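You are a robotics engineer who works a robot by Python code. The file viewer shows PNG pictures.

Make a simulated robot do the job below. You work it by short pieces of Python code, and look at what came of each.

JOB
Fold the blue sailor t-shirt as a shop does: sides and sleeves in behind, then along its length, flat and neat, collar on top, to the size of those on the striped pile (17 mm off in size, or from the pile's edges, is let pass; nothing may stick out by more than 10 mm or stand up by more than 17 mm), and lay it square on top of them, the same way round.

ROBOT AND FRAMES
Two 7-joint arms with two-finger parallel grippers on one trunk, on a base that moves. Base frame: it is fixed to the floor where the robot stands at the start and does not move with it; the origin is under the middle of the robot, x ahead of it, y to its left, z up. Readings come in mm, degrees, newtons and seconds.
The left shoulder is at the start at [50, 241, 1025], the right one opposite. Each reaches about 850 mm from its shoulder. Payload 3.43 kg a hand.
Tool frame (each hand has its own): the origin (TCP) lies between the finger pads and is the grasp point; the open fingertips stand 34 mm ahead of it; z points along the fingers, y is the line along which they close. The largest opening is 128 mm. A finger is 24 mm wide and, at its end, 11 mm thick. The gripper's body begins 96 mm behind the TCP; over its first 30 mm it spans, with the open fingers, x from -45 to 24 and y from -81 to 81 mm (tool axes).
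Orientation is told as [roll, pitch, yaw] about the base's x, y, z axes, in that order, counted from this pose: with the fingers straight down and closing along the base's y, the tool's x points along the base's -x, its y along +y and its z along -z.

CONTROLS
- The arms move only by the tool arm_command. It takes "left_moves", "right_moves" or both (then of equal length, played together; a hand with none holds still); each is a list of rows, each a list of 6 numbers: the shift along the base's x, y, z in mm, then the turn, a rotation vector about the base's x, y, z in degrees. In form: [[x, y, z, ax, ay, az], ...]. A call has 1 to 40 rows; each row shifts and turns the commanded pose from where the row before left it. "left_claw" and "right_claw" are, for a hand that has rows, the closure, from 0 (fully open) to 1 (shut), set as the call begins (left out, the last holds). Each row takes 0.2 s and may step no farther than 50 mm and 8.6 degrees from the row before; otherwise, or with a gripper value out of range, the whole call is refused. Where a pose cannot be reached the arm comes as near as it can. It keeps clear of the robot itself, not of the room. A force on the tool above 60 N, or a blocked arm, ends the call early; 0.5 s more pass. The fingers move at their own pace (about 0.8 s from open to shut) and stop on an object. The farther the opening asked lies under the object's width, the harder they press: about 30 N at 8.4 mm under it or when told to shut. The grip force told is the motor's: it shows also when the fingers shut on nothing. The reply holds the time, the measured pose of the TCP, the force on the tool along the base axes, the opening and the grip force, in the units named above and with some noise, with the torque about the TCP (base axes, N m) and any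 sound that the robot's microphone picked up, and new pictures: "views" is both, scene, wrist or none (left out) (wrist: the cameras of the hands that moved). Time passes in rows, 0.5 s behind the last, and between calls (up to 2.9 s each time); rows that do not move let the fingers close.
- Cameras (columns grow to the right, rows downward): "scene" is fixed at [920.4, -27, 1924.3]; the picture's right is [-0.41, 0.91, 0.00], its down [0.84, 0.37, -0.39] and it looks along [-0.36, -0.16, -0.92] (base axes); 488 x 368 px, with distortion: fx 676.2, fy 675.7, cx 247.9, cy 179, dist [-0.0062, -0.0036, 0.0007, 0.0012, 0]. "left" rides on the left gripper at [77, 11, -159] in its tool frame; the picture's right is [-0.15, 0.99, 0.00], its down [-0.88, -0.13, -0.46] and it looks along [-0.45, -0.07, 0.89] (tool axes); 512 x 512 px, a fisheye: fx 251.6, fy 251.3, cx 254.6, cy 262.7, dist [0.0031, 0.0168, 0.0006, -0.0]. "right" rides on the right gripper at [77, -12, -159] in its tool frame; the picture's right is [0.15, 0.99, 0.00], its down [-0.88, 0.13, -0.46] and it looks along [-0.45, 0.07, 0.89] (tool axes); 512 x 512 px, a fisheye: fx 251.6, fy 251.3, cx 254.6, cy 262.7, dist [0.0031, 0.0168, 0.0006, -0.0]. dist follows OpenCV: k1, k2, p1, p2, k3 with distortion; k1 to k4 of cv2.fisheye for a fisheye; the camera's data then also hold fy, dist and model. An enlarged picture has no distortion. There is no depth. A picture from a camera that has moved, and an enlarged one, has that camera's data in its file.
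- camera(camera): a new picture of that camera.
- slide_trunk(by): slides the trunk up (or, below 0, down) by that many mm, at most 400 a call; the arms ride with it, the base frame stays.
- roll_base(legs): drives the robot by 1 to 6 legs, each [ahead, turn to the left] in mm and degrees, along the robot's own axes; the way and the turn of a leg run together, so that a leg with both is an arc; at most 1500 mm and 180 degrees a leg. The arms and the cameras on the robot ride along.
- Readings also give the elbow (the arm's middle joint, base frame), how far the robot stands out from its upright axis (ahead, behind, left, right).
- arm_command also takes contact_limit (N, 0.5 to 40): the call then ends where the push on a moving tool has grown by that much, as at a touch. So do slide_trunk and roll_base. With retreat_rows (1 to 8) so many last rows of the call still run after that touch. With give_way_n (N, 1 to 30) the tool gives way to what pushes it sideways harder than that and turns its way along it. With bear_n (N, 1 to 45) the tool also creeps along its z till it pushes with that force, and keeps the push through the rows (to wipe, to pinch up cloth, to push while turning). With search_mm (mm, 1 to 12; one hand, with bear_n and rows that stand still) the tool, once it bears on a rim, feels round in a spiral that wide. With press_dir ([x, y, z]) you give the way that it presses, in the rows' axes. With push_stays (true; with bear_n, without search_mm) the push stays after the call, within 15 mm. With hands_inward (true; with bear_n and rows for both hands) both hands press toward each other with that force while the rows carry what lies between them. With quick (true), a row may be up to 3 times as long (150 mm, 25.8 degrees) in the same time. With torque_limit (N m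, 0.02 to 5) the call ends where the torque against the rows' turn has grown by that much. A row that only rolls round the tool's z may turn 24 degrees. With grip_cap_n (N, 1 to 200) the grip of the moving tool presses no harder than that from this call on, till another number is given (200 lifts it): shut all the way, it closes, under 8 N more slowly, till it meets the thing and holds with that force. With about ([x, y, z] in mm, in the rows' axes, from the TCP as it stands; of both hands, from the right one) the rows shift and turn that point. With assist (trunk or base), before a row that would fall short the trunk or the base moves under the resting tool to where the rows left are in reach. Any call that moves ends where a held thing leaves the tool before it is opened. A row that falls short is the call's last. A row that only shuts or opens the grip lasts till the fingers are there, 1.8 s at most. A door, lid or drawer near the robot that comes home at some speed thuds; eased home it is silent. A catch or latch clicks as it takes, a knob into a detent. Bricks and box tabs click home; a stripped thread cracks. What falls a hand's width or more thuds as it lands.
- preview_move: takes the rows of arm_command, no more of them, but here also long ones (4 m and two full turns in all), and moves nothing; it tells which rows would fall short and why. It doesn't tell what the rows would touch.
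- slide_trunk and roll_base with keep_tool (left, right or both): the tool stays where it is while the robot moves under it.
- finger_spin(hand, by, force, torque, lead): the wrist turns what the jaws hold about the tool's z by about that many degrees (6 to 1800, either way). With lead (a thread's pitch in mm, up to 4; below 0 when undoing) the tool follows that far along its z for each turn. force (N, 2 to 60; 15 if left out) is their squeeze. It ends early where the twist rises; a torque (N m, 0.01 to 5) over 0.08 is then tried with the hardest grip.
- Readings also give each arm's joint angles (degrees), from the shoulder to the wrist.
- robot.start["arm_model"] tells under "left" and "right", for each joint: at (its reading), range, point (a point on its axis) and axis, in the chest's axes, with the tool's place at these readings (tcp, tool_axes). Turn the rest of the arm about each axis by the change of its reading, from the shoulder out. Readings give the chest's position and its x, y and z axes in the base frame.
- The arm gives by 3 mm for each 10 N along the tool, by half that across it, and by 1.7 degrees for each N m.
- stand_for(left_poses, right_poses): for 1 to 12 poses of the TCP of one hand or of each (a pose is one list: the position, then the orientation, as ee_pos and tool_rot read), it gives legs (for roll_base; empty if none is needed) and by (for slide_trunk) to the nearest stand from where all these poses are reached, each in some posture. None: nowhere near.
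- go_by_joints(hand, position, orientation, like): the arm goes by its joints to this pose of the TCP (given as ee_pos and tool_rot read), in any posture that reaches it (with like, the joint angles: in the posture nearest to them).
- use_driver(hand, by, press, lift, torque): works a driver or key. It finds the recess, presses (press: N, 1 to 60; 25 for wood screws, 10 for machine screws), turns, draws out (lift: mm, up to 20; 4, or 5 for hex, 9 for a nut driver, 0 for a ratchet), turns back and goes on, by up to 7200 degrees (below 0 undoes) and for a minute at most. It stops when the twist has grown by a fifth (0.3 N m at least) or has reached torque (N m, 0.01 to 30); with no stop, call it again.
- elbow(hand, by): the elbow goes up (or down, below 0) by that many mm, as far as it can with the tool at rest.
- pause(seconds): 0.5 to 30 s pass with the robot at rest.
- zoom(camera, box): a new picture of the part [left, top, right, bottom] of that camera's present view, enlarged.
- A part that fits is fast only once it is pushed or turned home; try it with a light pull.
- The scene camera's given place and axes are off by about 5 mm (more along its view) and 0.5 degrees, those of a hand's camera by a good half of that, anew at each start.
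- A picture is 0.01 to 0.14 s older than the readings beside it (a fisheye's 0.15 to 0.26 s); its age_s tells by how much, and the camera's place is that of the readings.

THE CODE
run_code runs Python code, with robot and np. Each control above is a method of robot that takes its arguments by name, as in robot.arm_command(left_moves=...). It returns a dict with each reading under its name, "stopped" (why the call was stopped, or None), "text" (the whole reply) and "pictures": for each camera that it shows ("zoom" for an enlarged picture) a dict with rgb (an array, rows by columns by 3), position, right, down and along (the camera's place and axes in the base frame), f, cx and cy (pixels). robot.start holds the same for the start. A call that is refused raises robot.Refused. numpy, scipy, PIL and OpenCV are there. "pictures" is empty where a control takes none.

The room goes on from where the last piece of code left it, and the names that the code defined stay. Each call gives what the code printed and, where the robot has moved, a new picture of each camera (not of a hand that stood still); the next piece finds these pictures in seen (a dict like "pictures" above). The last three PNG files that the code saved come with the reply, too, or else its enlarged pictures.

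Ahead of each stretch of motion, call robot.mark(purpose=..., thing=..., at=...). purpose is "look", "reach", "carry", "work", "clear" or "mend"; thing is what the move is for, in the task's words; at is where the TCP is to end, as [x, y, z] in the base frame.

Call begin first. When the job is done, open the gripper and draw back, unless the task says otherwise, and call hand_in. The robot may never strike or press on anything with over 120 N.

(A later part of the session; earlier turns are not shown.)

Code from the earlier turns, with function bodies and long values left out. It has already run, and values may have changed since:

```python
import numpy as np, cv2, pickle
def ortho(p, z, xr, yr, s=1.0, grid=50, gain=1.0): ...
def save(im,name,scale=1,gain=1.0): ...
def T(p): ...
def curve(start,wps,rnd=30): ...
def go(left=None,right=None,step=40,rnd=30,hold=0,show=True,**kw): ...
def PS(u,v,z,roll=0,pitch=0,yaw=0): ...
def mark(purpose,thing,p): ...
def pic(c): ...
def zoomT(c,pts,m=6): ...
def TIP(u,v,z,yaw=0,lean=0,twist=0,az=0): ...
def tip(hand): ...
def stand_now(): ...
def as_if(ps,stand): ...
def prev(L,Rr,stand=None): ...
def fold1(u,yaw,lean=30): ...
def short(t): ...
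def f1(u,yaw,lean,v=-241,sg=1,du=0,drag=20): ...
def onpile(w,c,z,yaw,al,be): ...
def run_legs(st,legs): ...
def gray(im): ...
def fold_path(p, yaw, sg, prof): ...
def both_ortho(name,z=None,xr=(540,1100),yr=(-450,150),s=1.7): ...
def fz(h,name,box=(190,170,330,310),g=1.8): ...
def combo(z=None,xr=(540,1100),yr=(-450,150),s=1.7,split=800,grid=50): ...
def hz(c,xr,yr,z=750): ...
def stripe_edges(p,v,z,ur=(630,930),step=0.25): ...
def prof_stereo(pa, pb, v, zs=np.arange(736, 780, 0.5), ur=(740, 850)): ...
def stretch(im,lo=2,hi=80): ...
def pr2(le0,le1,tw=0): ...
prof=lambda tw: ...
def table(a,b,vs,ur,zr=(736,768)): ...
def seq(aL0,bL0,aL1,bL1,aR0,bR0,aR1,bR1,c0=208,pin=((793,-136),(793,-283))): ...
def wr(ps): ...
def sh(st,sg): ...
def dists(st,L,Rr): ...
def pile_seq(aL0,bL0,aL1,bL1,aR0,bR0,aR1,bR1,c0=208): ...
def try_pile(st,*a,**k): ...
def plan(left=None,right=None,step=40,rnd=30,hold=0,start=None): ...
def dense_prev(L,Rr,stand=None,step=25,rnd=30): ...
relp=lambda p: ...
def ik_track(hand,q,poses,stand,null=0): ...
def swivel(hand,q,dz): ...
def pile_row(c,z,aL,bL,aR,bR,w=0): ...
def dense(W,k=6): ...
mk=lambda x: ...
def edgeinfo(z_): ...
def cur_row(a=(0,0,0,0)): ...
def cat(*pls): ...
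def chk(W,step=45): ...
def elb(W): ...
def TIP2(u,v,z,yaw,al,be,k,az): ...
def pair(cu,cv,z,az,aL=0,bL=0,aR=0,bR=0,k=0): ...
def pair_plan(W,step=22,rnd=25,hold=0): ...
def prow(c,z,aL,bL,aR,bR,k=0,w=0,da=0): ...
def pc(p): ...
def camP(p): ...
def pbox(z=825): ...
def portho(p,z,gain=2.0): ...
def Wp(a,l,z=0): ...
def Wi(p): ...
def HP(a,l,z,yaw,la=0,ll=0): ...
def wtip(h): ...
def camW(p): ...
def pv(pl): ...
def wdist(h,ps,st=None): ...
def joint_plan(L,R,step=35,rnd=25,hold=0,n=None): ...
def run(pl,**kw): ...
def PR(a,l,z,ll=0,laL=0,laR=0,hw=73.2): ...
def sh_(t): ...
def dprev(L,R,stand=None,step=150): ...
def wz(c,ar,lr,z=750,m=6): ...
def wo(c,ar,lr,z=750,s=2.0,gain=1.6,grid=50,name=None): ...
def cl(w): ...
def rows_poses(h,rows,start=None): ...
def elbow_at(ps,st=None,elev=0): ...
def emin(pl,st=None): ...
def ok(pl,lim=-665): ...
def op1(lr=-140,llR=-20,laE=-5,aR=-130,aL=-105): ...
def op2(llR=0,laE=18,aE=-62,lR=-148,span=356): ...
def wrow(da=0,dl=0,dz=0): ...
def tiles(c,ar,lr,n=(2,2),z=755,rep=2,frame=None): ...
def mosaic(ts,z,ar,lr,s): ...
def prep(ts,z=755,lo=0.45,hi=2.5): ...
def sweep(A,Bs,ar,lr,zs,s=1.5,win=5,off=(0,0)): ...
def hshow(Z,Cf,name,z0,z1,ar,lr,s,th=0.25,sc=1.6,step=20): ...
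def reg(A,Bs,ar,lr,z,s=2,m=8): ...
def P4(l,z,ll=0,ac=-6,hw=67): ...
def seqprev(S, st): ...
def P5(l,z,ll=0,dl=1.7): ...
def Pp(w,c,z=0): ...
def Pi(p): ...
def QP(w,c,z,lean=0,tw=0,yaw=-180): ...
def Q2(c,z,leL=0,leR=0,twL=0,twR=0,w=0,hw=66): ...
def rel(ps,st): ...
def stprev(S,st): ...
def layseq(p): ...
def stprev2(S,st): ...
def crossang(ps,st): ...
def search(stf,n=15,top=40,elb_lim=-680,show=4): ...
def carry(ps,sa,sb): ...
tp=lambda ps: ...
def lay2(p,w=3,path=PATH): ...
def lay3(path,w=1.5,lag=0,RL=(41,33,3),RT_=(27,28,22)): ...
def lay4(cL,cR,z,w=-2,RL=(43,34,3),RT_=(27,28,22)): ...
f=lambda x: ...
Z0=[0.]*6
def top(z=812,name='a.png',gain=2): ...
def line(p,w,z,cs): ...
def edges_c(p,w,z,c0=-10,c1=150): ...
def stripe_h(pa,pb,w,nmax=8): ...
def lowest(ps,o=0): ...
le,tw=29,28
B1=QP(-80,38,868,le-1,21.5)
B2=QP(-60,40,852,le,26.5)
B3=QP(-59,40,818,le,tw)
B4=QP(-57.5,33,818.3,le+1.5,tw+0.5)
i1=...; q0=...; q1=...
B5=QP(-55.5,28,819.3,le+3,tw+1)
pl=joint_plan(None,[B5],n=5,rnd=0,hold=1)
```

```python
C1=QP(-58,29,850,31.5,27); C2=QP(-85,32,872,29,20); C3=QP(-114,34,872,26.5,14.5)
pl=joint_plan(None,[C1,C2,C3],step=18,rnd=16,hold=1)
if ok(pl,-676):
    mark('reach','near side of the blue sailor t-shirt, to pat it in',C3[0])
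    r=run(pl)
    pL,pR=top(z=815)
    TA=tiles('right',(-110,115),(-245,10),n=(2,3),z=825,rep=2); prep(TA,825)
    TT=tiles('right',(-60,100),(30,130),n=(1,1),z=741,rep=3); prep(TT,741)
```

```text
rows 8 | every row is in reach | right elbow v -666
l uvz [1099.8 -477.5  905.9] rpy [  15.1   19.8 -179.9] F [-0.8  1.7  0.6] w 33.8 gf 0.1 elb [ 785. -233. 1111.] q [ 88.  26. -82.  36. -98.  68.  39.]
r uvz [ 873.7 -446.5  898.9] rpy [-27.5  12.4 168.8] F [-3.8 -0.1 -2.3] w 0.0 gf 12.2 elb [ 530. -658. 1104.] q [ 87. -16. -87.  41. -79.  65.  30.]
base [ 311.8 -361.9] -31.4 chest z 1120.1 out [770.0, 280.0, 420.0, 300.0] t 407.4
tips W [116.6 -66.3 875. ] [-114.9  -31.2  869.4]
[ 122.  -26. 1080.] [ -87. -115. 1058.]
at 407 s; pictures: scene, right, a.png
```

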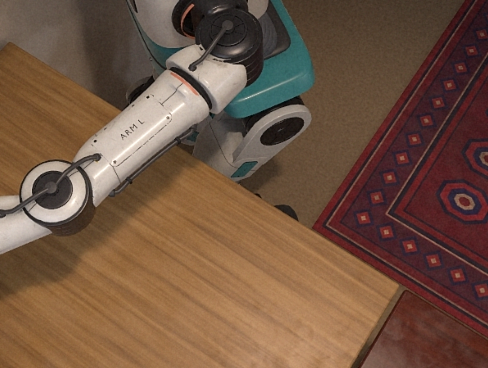

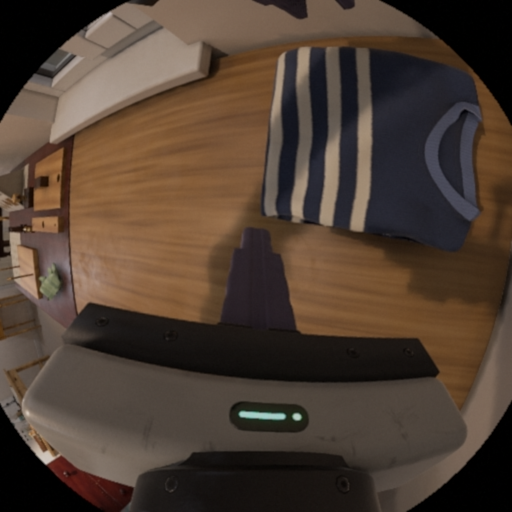

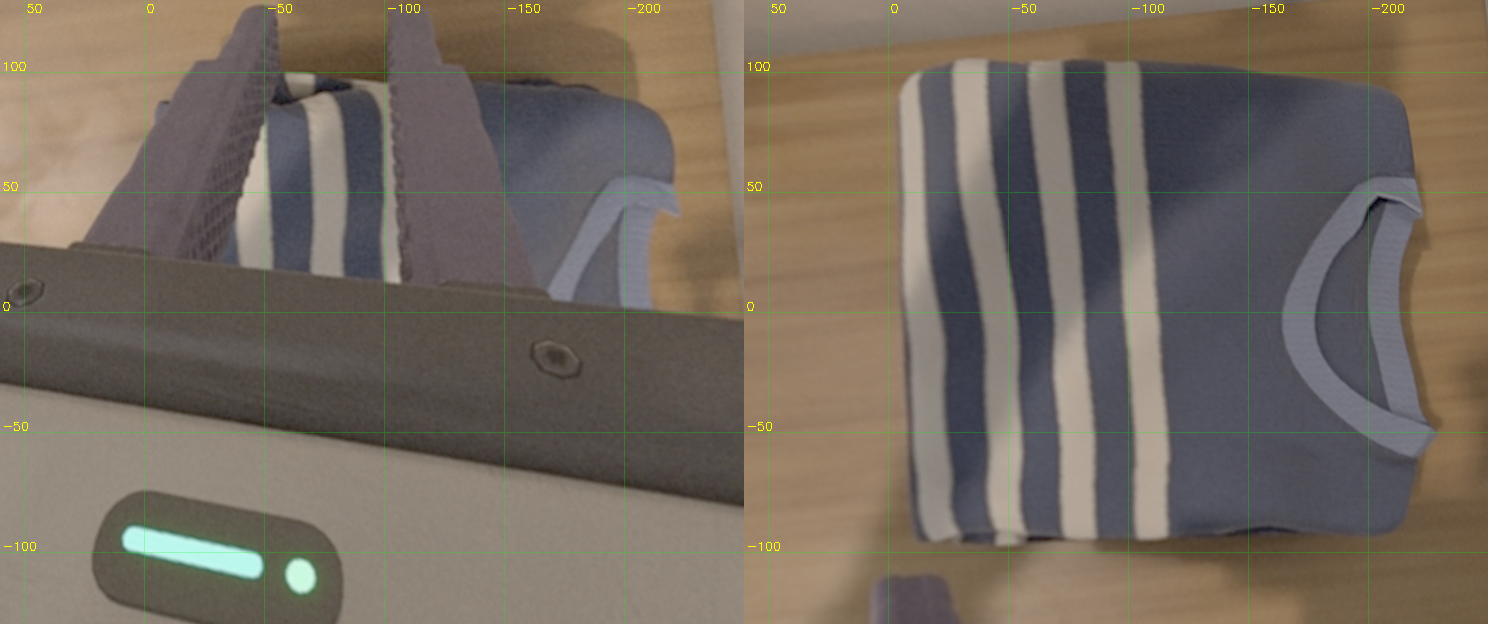

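```python
D1=(QP(126,70,845,-18,22.5),QP(-117,42,842,26,14))
D2=(QP(125,72,798,-22,22.5),QP(-116,48,801,25.5,15))
D3=(QP(105.5,72,798,-22,17.8),QP(-98,48,801,25.5,19))
print([(wdist('left',s[0]),wdist('right',s[1]),elbow_at(s[1]).round()[1]) for s in(D1,D2,D3)])
if ok(joint_plan([D1[0],D2[0],D3[0]],[D1[1],D2[1],D3[1]],step=14,rnd=4),-676):
    mark('reach','sides of the blue sailor t-shirt, to pat them in',D2[0][0])
    r=run(joint_plan([D1[0],D2[0]],[D1[1],D2[1]],step=18,rnd=14,hold=1),left_claw=cl(24))
    pL2,pR2=top(z=812)
    TB=tiles('right',(-110,115),(-245,10),n=(2,3),z=825,rep=2); prep(TB,825)
    TT2=tiles('right',(-60,100),(30,130),n=(1,1),z=741,rep=3); prep(TT2,741)
    print(reg(TT,TT2,(0,80),(50,110),741))
```

```text
[(589, 580, np.float64(-669.0)), (589, 580, np.float64(-670.0)), (589, 581, np.float64(-667.0))]
rows 10 | every row is in reach | right elbow v -670
l uvz [1106.7 -479.8  827.5] rpy [  23.2   20.8 -175.8] F [2.  2.  1.3] w 23.8 gf 0.1 elb [ 782. -217. 1064.] q [ 78.  28. -79.  37. -96.  54.  38.]
r uvz [ 870.7 -461.9  829.5] rpy [-26.   13.3 168.7] F [-1.1 -0.3 -2.3] w 0.0 gf 12.7 elb [ 525. -664. 1069.] q [ 80. -14. -91.  42. -82.  59.  28.]
base [ 311.8 -362. ] -31.4 chest z 1120.1 out [780.0, 280.0, 430.0, 300.0] t 409.1
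tips W [124.8 -71.6 798.3] [-116.2  -47.6  799.8]
[123.  -6. 996.] [ -91. -126.  991.]
(np.float64(2.0), np.float64(0.0), 0.88)
at 409 s; pictures: scene, right, left, a.png
```

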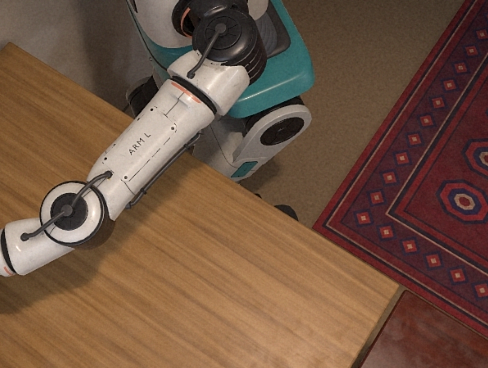

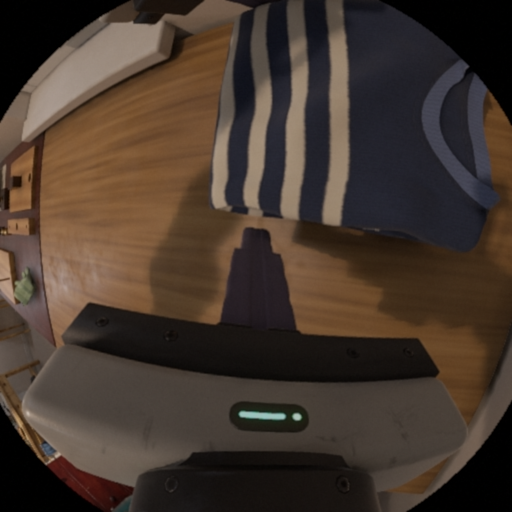

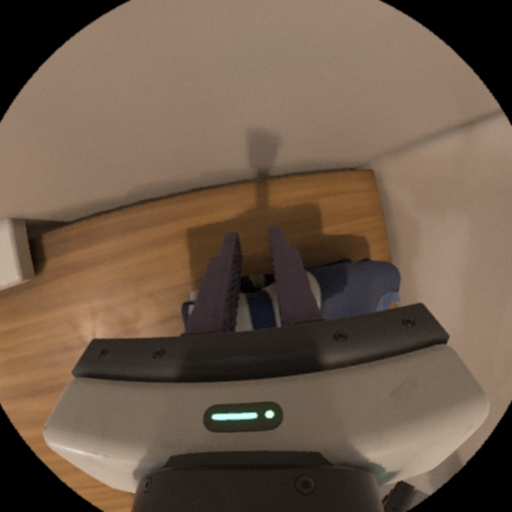

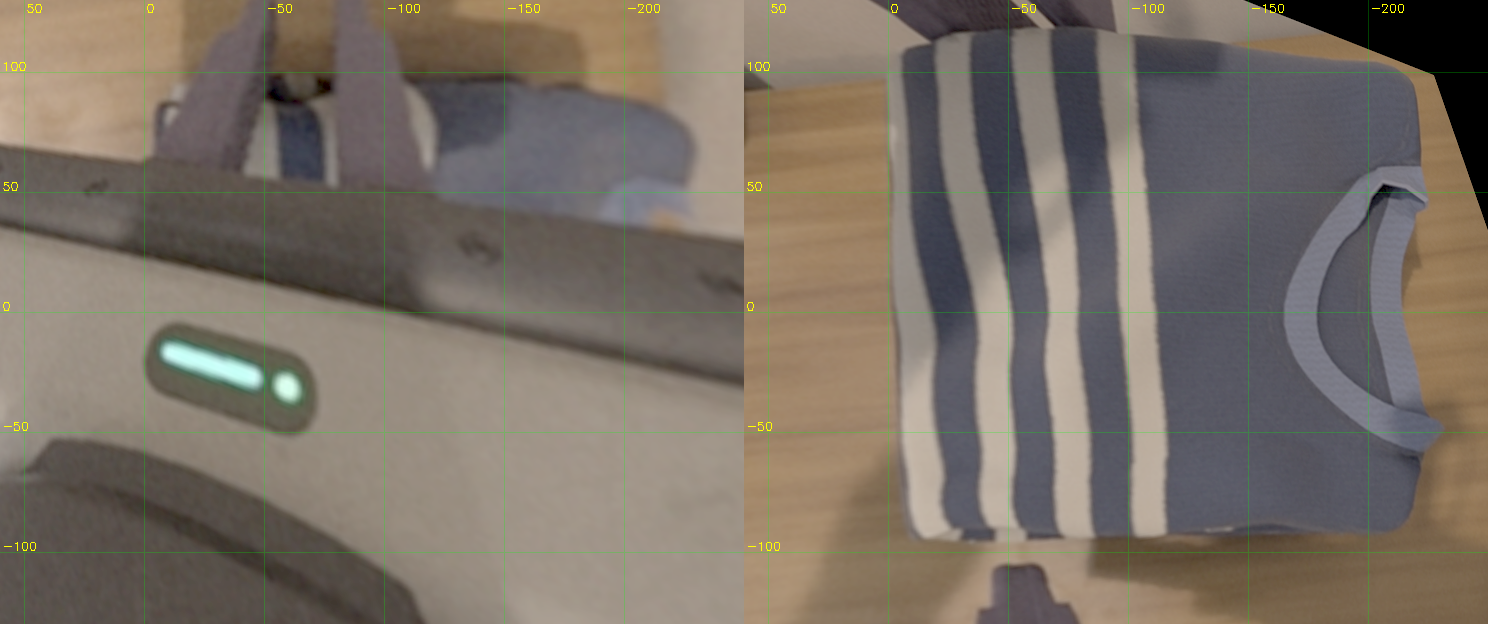

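```python
for ar_,lr_ in[((-40,20),(45,100)),((30,90),(45,100))]:
    print(reg(TT,TT2,ar_,lr_,741,s=4,m=5))
ar=(-100,100); lr=(-230,0)
Zm,Cf=sweep(TA,TB,ar,lr,np.arange(805,856,1.0),s=1.5,win=5,off=(1.2,0))
hshow(Zm,Cf,'a.png',799,849,ar,lr,1.5,th=0.3,sc=2.4,step=15)
print(np.percentile(Zm[Cf>0.4]-799,[5,25,50,75,95,99]))
zl=wz('left',(70,110),(-130,0),z=812); save(zl['rgb'],'b.png',1.7,2.2)
```

```text
(np.float64(2.0), np.float64(0.0), 0.82)
(np.float64(2.0), np.float64(0.25), 0.76)
[11. 19. 26. 30. 41. 47.]
at 409 s; pictures: a.png, b.png
```

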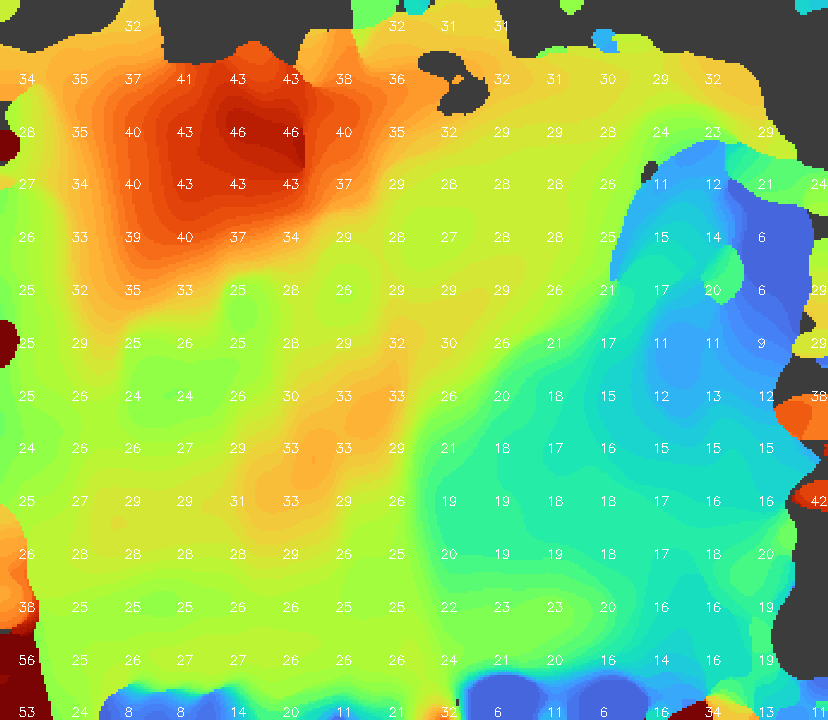

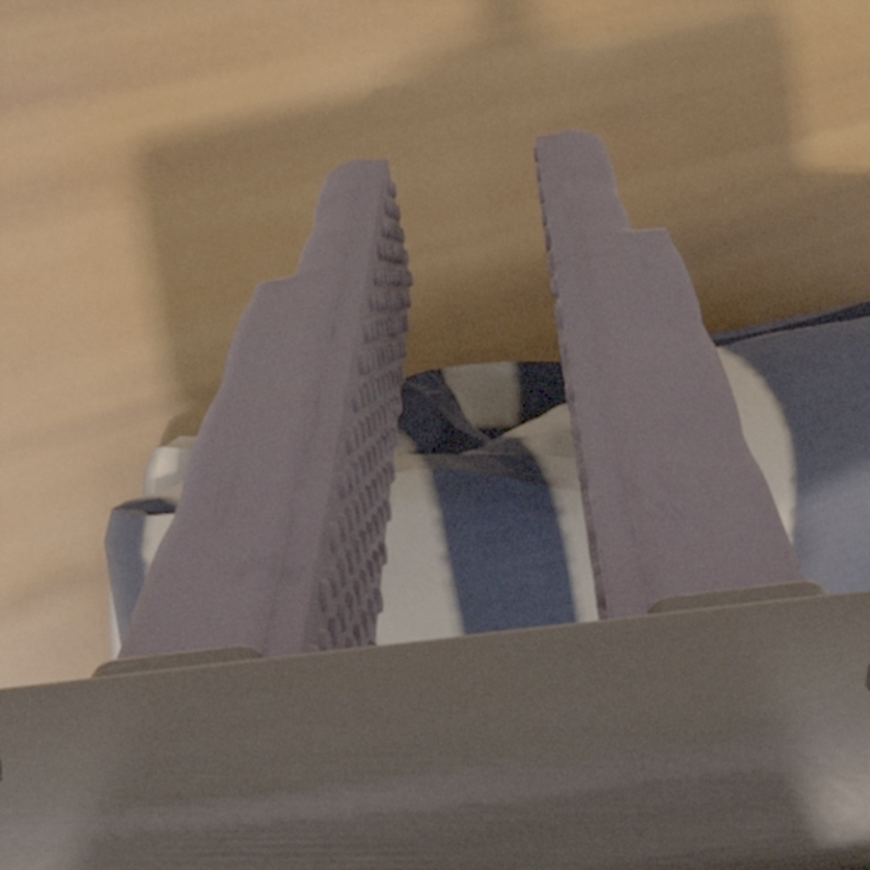

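```python
D3=(QP(106,72,798,-22,17.9),QP(-98,48,802,25.5,19))
pl=joint_plan([D3[0]],[D3[1]],n=6,rnd=0,hold=1)
if ok(pl,-676):
    mark('work','blue sailor t-shirt: pat its sides in',D3[0][0])
    r=run(pl)
    _=top(z=812)
```

```text
rows 7 | every row is in reach | right elbow v -668
l uvz [1089.3 -478.5  828.1] rpy [  23.4   16.9 -177.6] F [ 3.   1.6 -0.3] w 23.8 gf 0.0 elb [ 783. -209. 1064.] q [ 78.  30. -78.  39. -94.  57.  37.]
r uvz [ 886.3 -464.5  831.5] rpy [-26.8  17.2 166.8] F [-0.7  2.2 -3.7] w 0.0 gf 12.4 elb [ 524. -665. 1068.] q [ 80. -14. -91.  42. -84.  55.  30.]
base [ 311.8 -362. ] -31.4 chest z 1120.1 out [760.0, 280.0, 440.0, 300.0] t 410.6
tips W [105.1 -72.6 798.2] [-98.  -49.2 802.5]
[118.  -4. 995.] [ -88. -129.  994.]
at 411 s; pictures: scene, right, left, a.png
```

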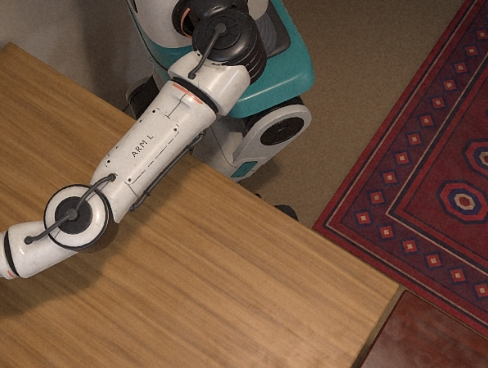

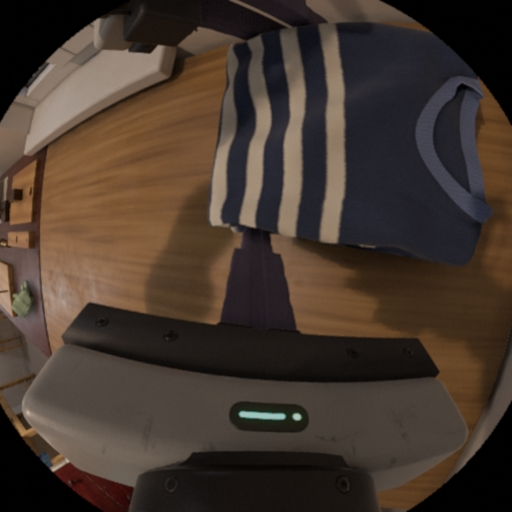

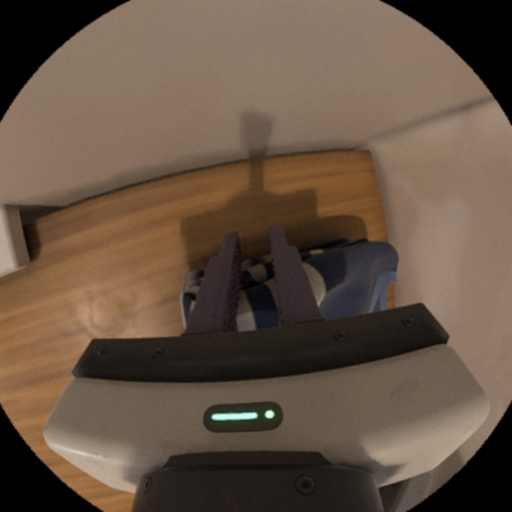

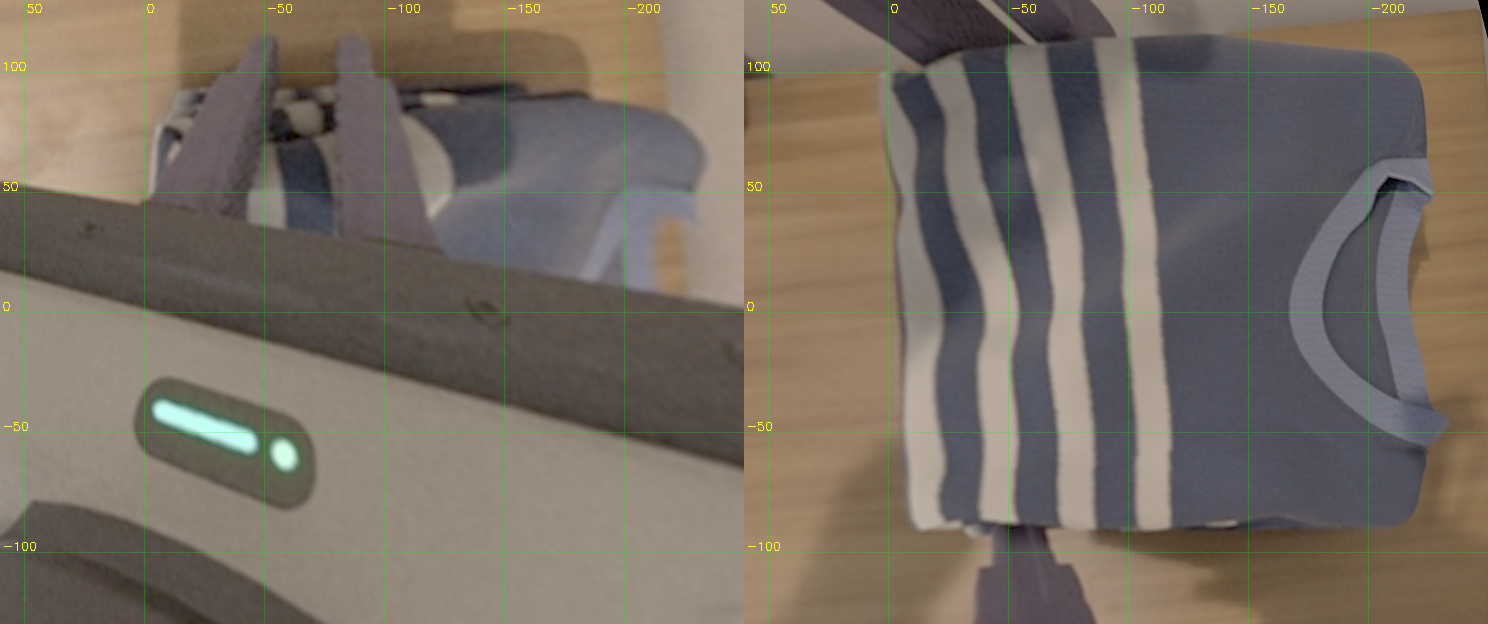

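```python
E1=(QP(121,72,808,-21,21.5),QP(-112,47,810,25.5,16))
E2=(QP(117,70,868,-15,20.5),QP(-115,42,850,26,14.2))
E3=(QP(100,68,880,-13,17.5),QP(-115,36,872,26.5,14))
SS=[E1,E2,E3]
pl=joint_plan([s[0] for s in SS],[s[1] for s in SS],step=18,rnd=12,hold=1)
print([(wdist('left',s[0]),wdist('right',s[1]),elbow_at(s[1]).round()[1]) for s in SS])
if ok(pl,-676):
    mark('reach','hump on the blue sailor t-shirt, to press it flat',E3[0][0])
    r=run(pl)
    pL,pR=top(z=815)
    TC=tiles('right',(-110,115),(-245,10),n=(2,3),z=825,rep=2); prep(TC,825)
```

```text
[(589, 579, np.float64(-671.0)), (591, 580, np.float64(-668.0)), (589, 581, np.float64(-665.0))]
rows 8 | every row is in reach | right elbow v -671
l uvz [1085.9 -478.4  911. ] rpy [ 13.6  16.9 179.2] F [0.5 1.3 0. ] w 23.8 gf 0.1 elb [ 784. -237. 1116.] q [ 89.  25. -82.  36. -97.  72.  39.]
r uvz [ 873.1 -449.9  901.3] rpy [-27.3  12.5 169. ] F [-2.7  0.4 -3. ] w 0.0 gf 12.1 elb [ 529. -660. 1105.] q [ 87. -16. -87.  42. -79.  65.  30.]
base [ 311.8 -362. ] -31.4 chest z 1120.1 out [750.0, 280.0, 410.0, 300.0] t 412.6
tips W [101.1 -67.8 879.4] [-115.2  -34.7  871.8]
[ 118.  -33. 1084.] [ -87. -117. 1061.]
at 413 s; pictures: scene, right, left, a.png
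```

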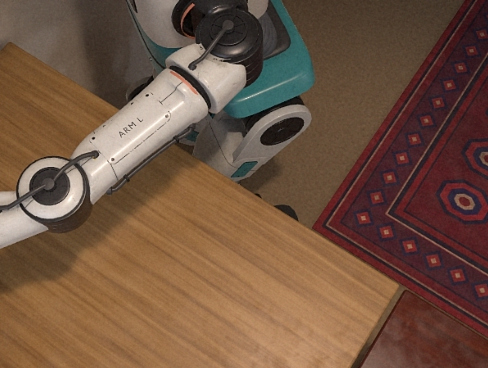

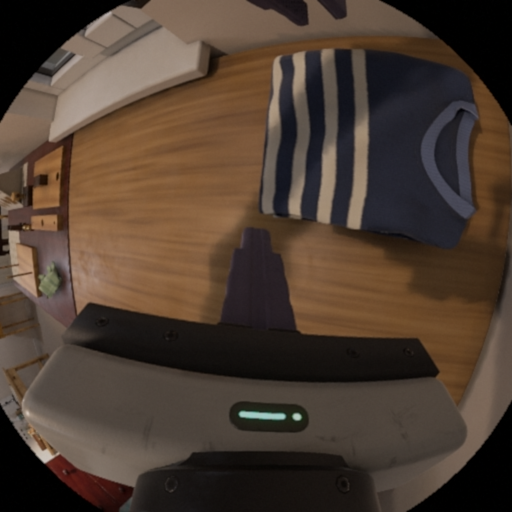

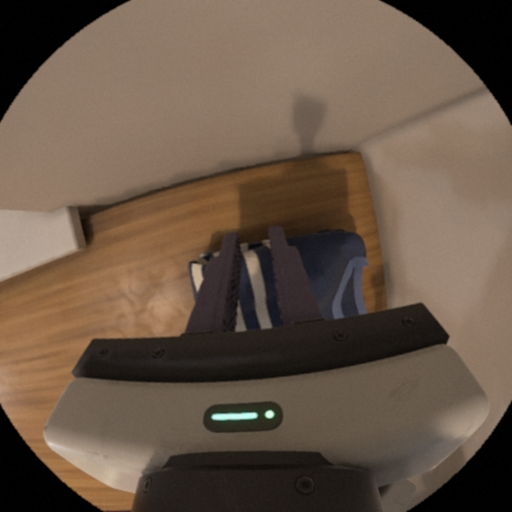

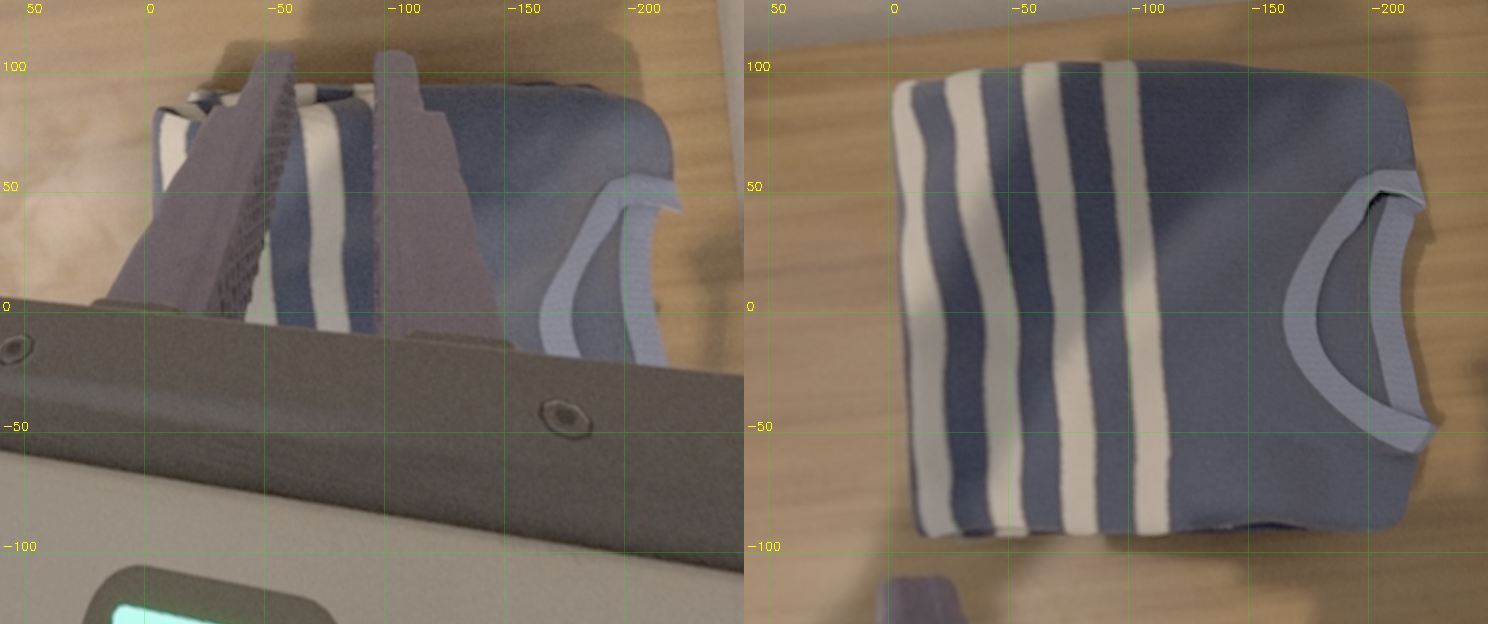

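```python
TL=tiles('left',(-10,105),(-235,10),n=(1,3),z=830,rep=3); prep(TL,830)
TtL=tiles('left',(20,120),(20,110),n=(1,1),z=741,rep=3); prep(TtL,741)
TtR=tiles('right',(20,120),(20,110),n=(1,1),z=741,rep=3); prep(TtR,741)
o=reg(TtR,TtL,(60,115),(50,100),741,s=4,m=6); print(o)
ar=(-10,100); lr=(-230,0)
Zm,Cf=sweep(TC,TL,ar,lr,np.arange(805,860,1.0),s=1.5,win=4,off=(o[0]*0.75,o[1]*0.75))
hshow(Zm,Cf,'a.png',799,849,ar,lr,1.5,th=0.25,sc=3,step=12)
zl=wz('left',(40,105),(-120,10),z=825); save(zl['rgb'],'b.png',1.7,2.2)
zr=wz('right',(10,105),(-130,10),z=830); save(zr['rgb'],'c.png',1.7,2.2)
```

```text
(np.float64(0.0), np.float64(0.75), 0.72)
at 413 s; pictures: a.png, b.png, c.png
```

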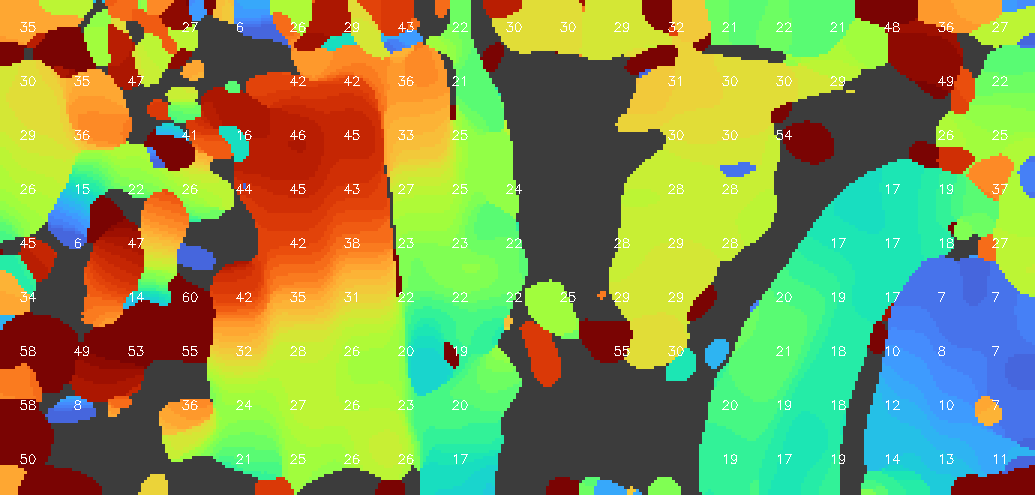

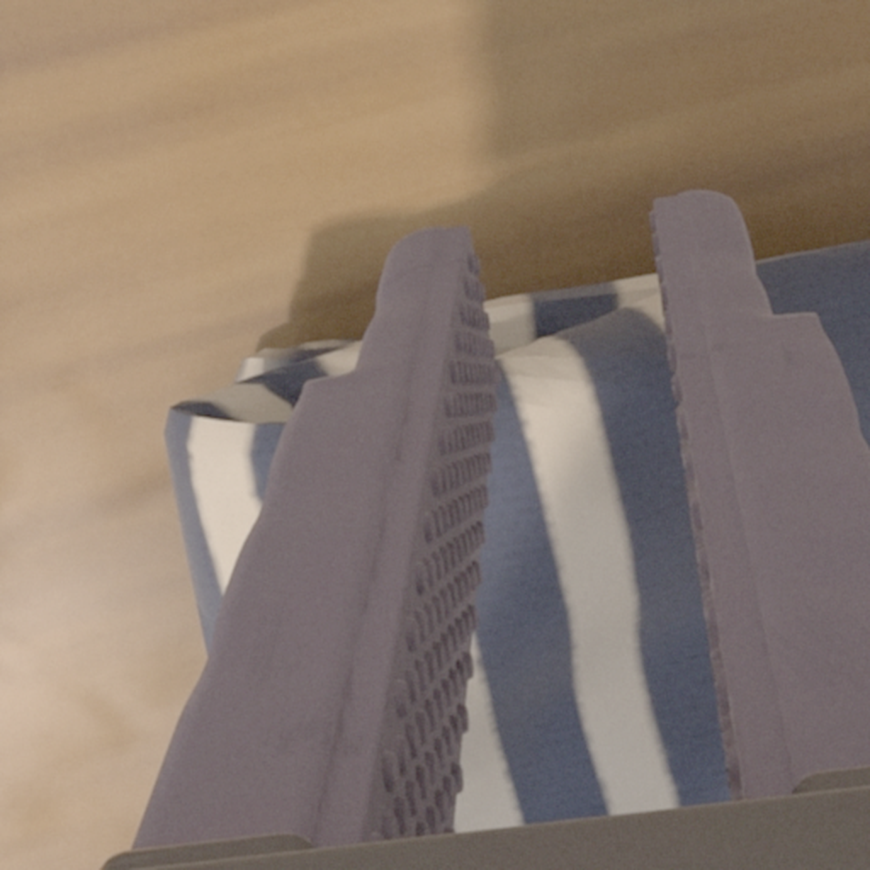

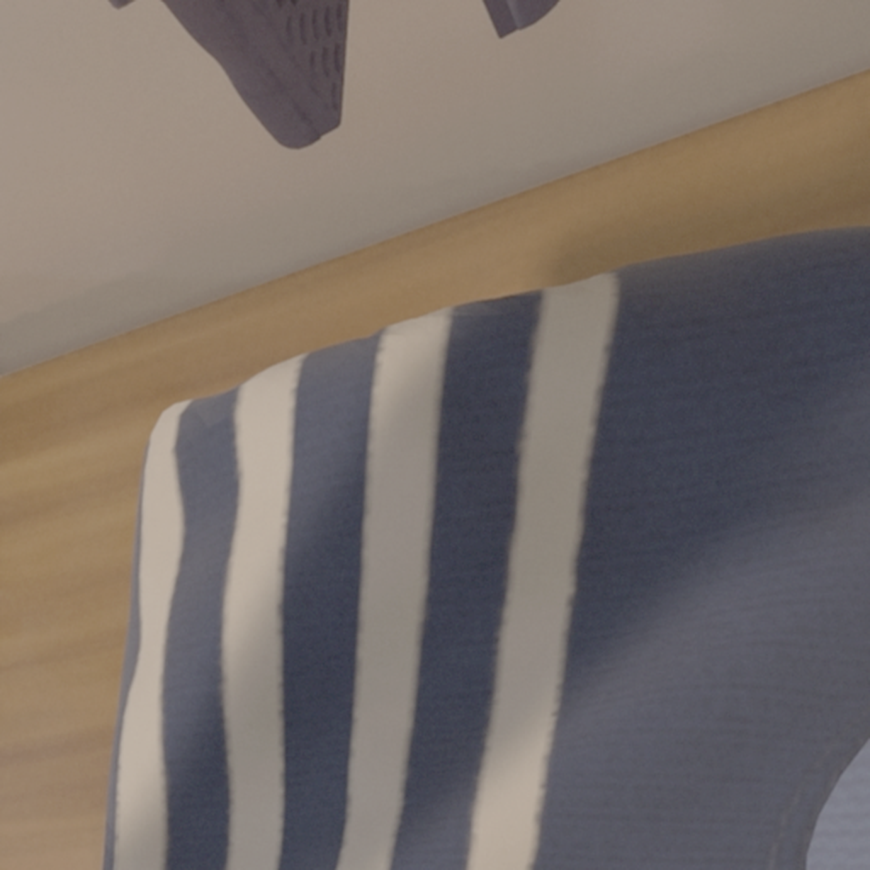

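```python
print([(le_,tw_,wdist('left',QP(66,66,818,le_,tw_))) for le_ in(-6,-3,0) for tw_ in(12,14,16)])
F1=QP(72,66,858,-6,14.5); F2=QP(66,66,845,-4,14); F3=QP(66,66,816,-4,14.5)
print(lowest(F3,14))
pl=joint_plan([F1,F2,F3],None,step=12,rnd=10,hold=4)
if ok(pl):
    mark('work','hump on the blue sailor t-shirt: press it flat',F3[0])
    r=run(pl,left_claw=cl(14))
    _=top(z=815)
```

```text
[(-6, 12, 592), (-6, 14, 584), (-6, 16, 576), (-3, 12, 597), (-3, 14, 589), (-3, 16, 581), (0, 12, 603), (0, 14, 595), (0, 16, 587)]
[ 54.4 -48.3 811.7]
rows 13 | every row is in reach | right elbow v None
l uvz [1051.8 -479.   850.9] rpy [  4.4  14.5 176.6] F [0.1 1.3 3.7] w 13.8 gf 0.2 elb [ 781. -246. 1095.] q [  85.   23.  -87.   40. -101.   74.   46.]
r uvz [ 873.  -450.2  901.3] rpy [-27.2  12.6 169. ] F [-2.8  1.  -2.4] w 0.0 gf 11.7 elb [ 529. -661. 1105.] q [ 87. -15. -87.  42. -79.  65.  30.]
base [ 311.8 -362. ] -31.4 chest z 1120.1 out [740.0, 280.0, 400.0, 300.0] t 415.2
tips W [ 65.6 -66.3 818.1] [-115.2  -35.1  871.8]
[  92.  -62. 1025.] [ -87. -118. 1061.]
at 415 s; pictures: scene, left, a.png
```

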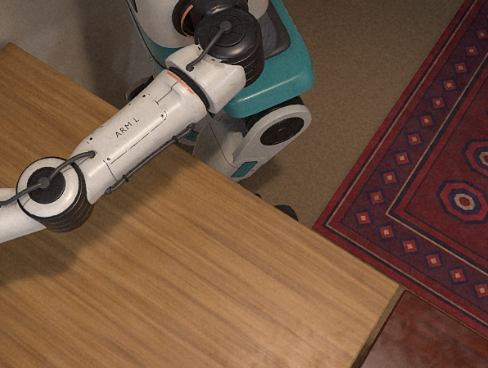

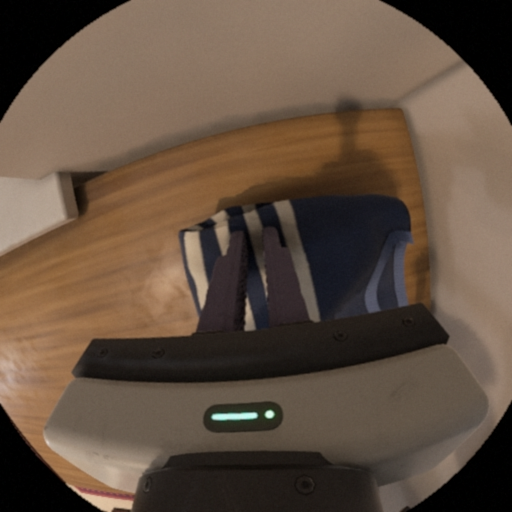

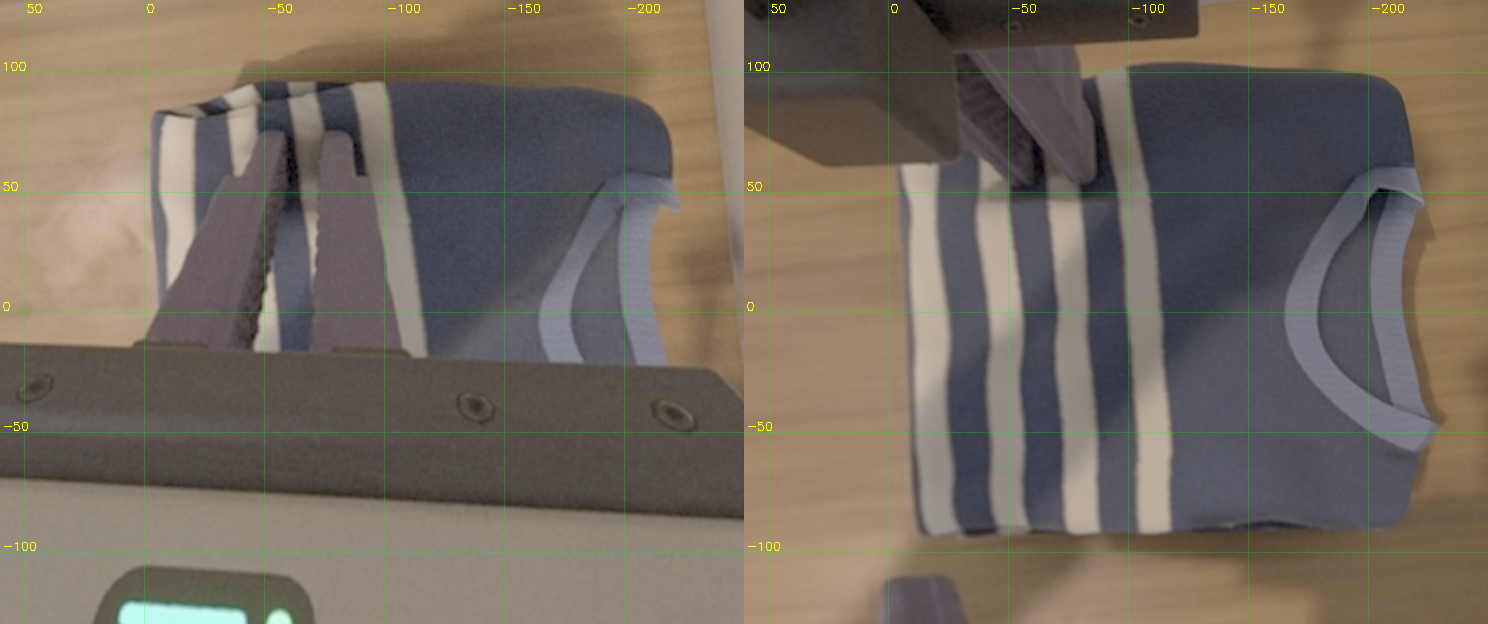

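```python
pl=joint_plan([QP(66,66,856,-6,13.5)],None,n=5,rnd=0)
pl={'left_moves':[wrow(0,0,-1.5)]*2+[Z0]*2+pl['left_moves']}
r=run(pl)
mark('look','blue sailor t-shirt: measure its height',QP(72,66,890,-9,11.5)[0])
r=run(joint_plan([QP(72,66,890,-9,12)],None,n=4,rnd=0,hold=2),left_claw=0)
def hmap(ar=(-10,100),lr=(-230,0),name='b.png',rep=3,o=(0,0.5),sc=3):
    global TC,TL
    TC=tiles('right',(ar[0],110),(-245,10),n=(1 if ar[0]>-30 else 2,3),z=825,rep=rep); prep(TC,825)
    TL=tiles('left',(ar[0],105),(-235,10),n=(1 if ar[0]>-30 else 2,3),z=830,rep=rep); prep(TL,830)
    Zm,Cf=sweep(TC,TL,ar,lr,np.arange(805,860,1.0),s=1.5,win=4,off=o)
    hshow(Zm,Cf,name,799,849,ar,lr,1.5,th=0.25,sc=sc,step=12); return Zm,Cf
pL,pR=top(z=815)
Zm,Cf=hmap()
```

```text
l uvz [1052.5 -477.9  883.7] rpy [  5.9  13.3 176.6] F [-0.7  1.6  0. ] w 13.8 gf 0.0 elb [ 782. -243. 1110.] q [ 88.  24. -85.  40. -99.  77.  44.]
r uvz [ 873.2 -450.4  901.2] rpy [-27.2  12.5 169. ] F [-2.9  0.5 -2.4] w 0.0 gf 11.8 elb [ 529. -661. 1105.] q [ 87. -15. -87.  42. -79.  65.  30.]
base [ 311.8 -362. ] -31.4 chest z 1120.1 out [740.0, 280.0, 410.0, 300.0] t 417.4
tips W [ 65.5 -66.  850.8] [-115.   -35.2  871.7]
l uvz [1060.2 -476.4  923.2] rpy [  9.3  11.8 177.4] F [-0.7  1.7 -0.4] w 127.8 gf 0.1 elb [ 782. -247. 1127.] q [ 91.  23. -83.  35. -96.  80.  39.]
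r uvz [ 873.2 -450.3  901.2] rpy [-27.2  12.5 169. ] F [-2.9  0.8 -2.4] w 0.0 gf 12.2 elb [ 529. -661. 1105.] q [ 87. -15. -87.  42. -79.  65.  30.]
base [ 311.8 -362. ] -31.4 chest z 1120.1 out [750.0, 280.0, 400.0, 300.0] t 419.0
tips W [ 72.3 -65.8 890.4] [-115.1  -35.1  871.7]
[ 108.  -44. 1094.] [ -87. -118. 1061.]
at 419 s; pictures: scene, left, a.png, b.png
```

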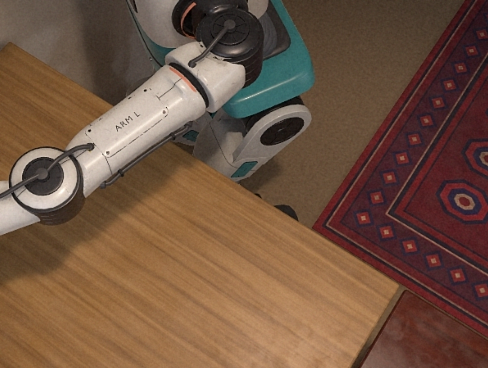

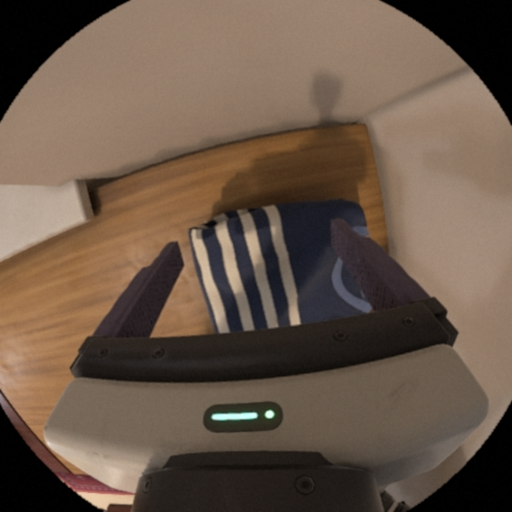

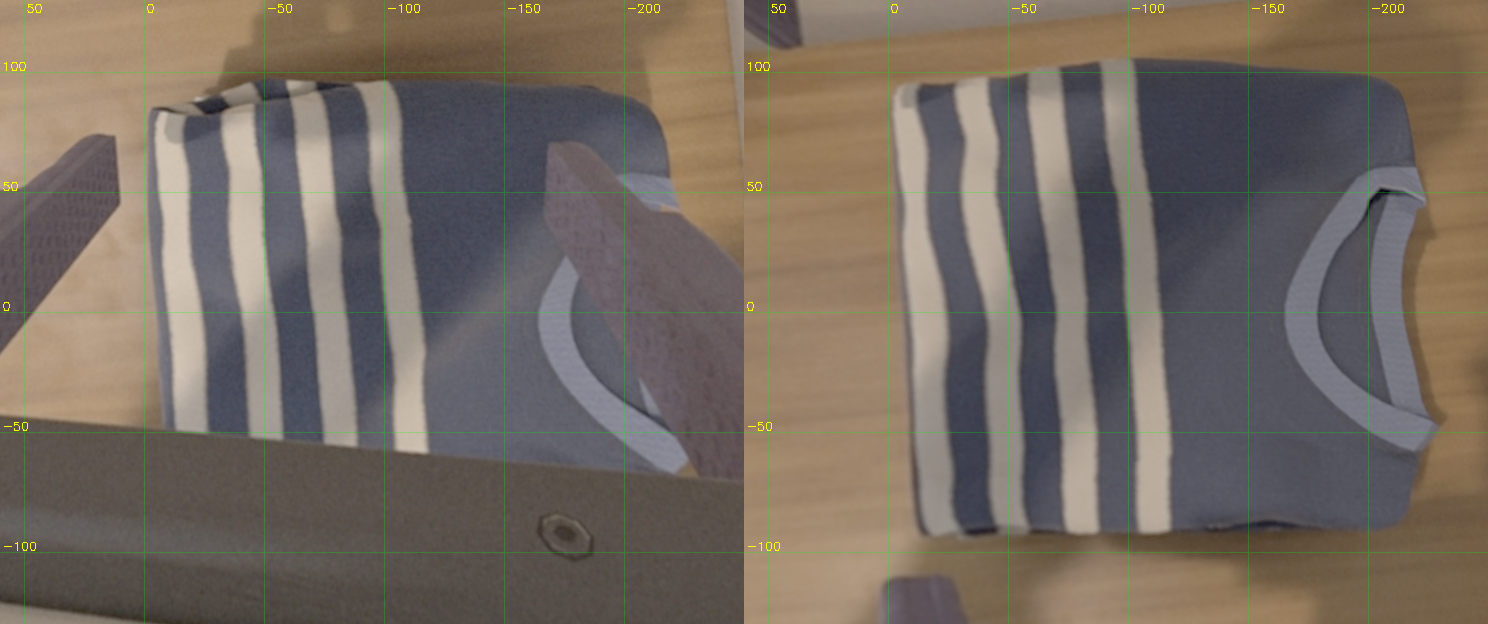

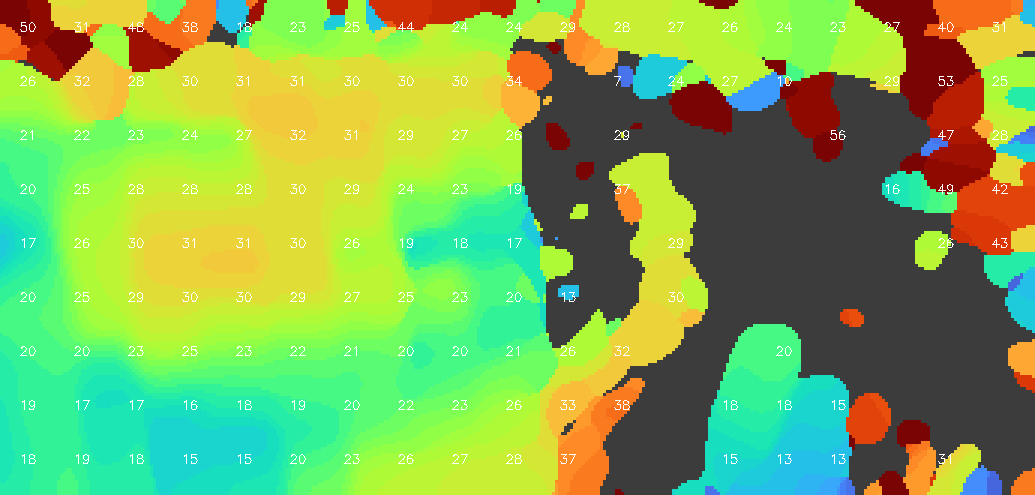

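```python
TtL=tiles('left',(100,170),(-150,0),n=(1,1),z=741,rep=3); prep(TtL,741)
TtL2=tiles('left',(-40,50),(10,70),n=(1,1),z=741,rep=3); prep(TtL2,741)
TtR2=tiles('right',(-40,50),(10,110),n=(1,1),z=741,rep=3); prep(TtR2,741)
for a_,l_ in[((-45,-5),(35,75)),((-30,20),(35,60))]: print('table',reg(TtR2,TtL2,a_,l_,741,s=4,m=6))
for nm,a_,l_,z in[('rib',(-30,20),(-182,-160),817),('rib2',(-50,-25),(-205,-175),818),('back',(-20,10),(-212,-180),812),('chest',(20,60),(-150,-120),828),('chest2',(-30,10),(-150,-120),828),('far',(60,85),(-150,-120),828)]:
    best=[]
    for zz in range(z-12,z+13,2):
        o=reg(TC,TL,a_,l_,zz,s=4,m=3); best.append((o[2],zz,float(o[0]),float(o[1])))
    print(nm,sorted(best)[::-1][:4])
```

```text
table (np.float64(0.5), np.float64(-6.0), 0.44)
table (np.float64(0.5), np.float64(-6.0), 0.23)
rib [(0.7, 815, -2.5, 0.75), (0.69, 819, 0.5, 1.75), (0.69, 817, -1.0, 1.25), (0.68, 821, 2.25, 2.25)]
rib2 [(0.76, 818, -2.0, 0.5), (0.75, 824, 2.5, 2.0), (0.75, 820, -0.5, 1.0), (0.74, 822, 1.0, 1.5)]
back [(0.26, 812, -3.0, 0.5), (0.23, 814, -1.5, 1.0), (0.2, 810, -3.0, 0.25), (0.18, 816, 0.0, 1.5)]
chest [(0.25, 830, 2.5, 2.25), (0.24, 828, 1.0, 1.75), (0.23, 826, -0.75, 1.25), (0.22, 824, -2.25, 0.75)]
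chest2 [(0.15, 840, 0.25, 1.0), (0.15, 834, 2.25, -2.0), (0.15, 832, 0.75, -2.5), (0.15, 830, -0.75, -3.0)]
far [(0.25, 824, -3.0, 0.75), (0.24, 826, -1.25, 1.25), (0.22, 828, 0.25, 2.0), (0.2, 830, 1.75, 2.25)]
at 419 s; pictures: 1467_zoom.png, 1469_zoom.png, 1471_zoom.png
```

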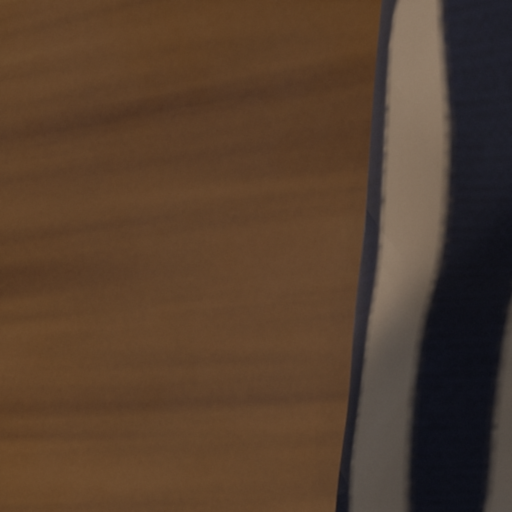

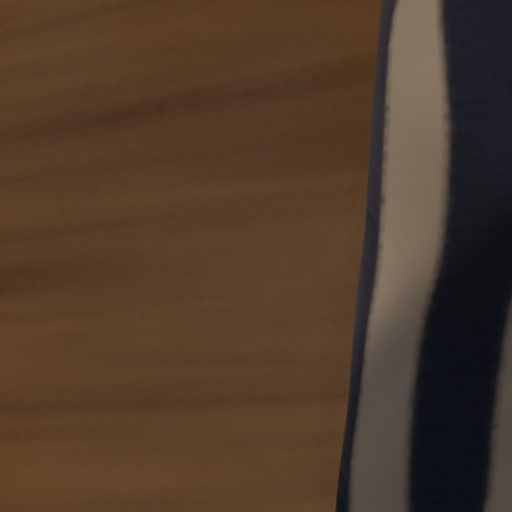

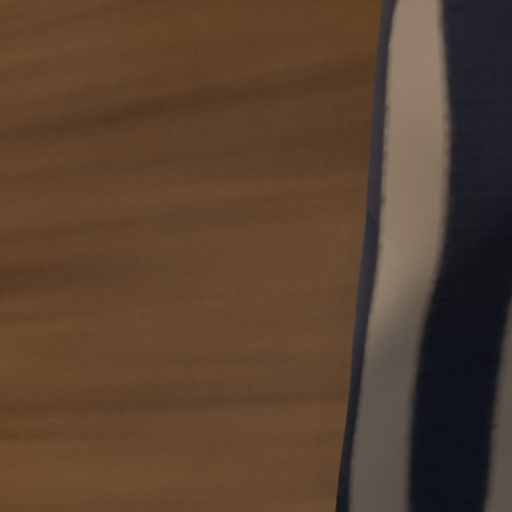

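```python
Zm,Cf=hmap(ar=(-55,100),name='a.png',rep=4,o=(0.4,1.7),sc=3)
good=Cf>0.35
print(np.percentile(Zm[good]-799,[5,25,50,75,90,95]))
```

```text
[20. 24. 28. 33. 36. 43.]
at 419 s; pictures: a.png
```

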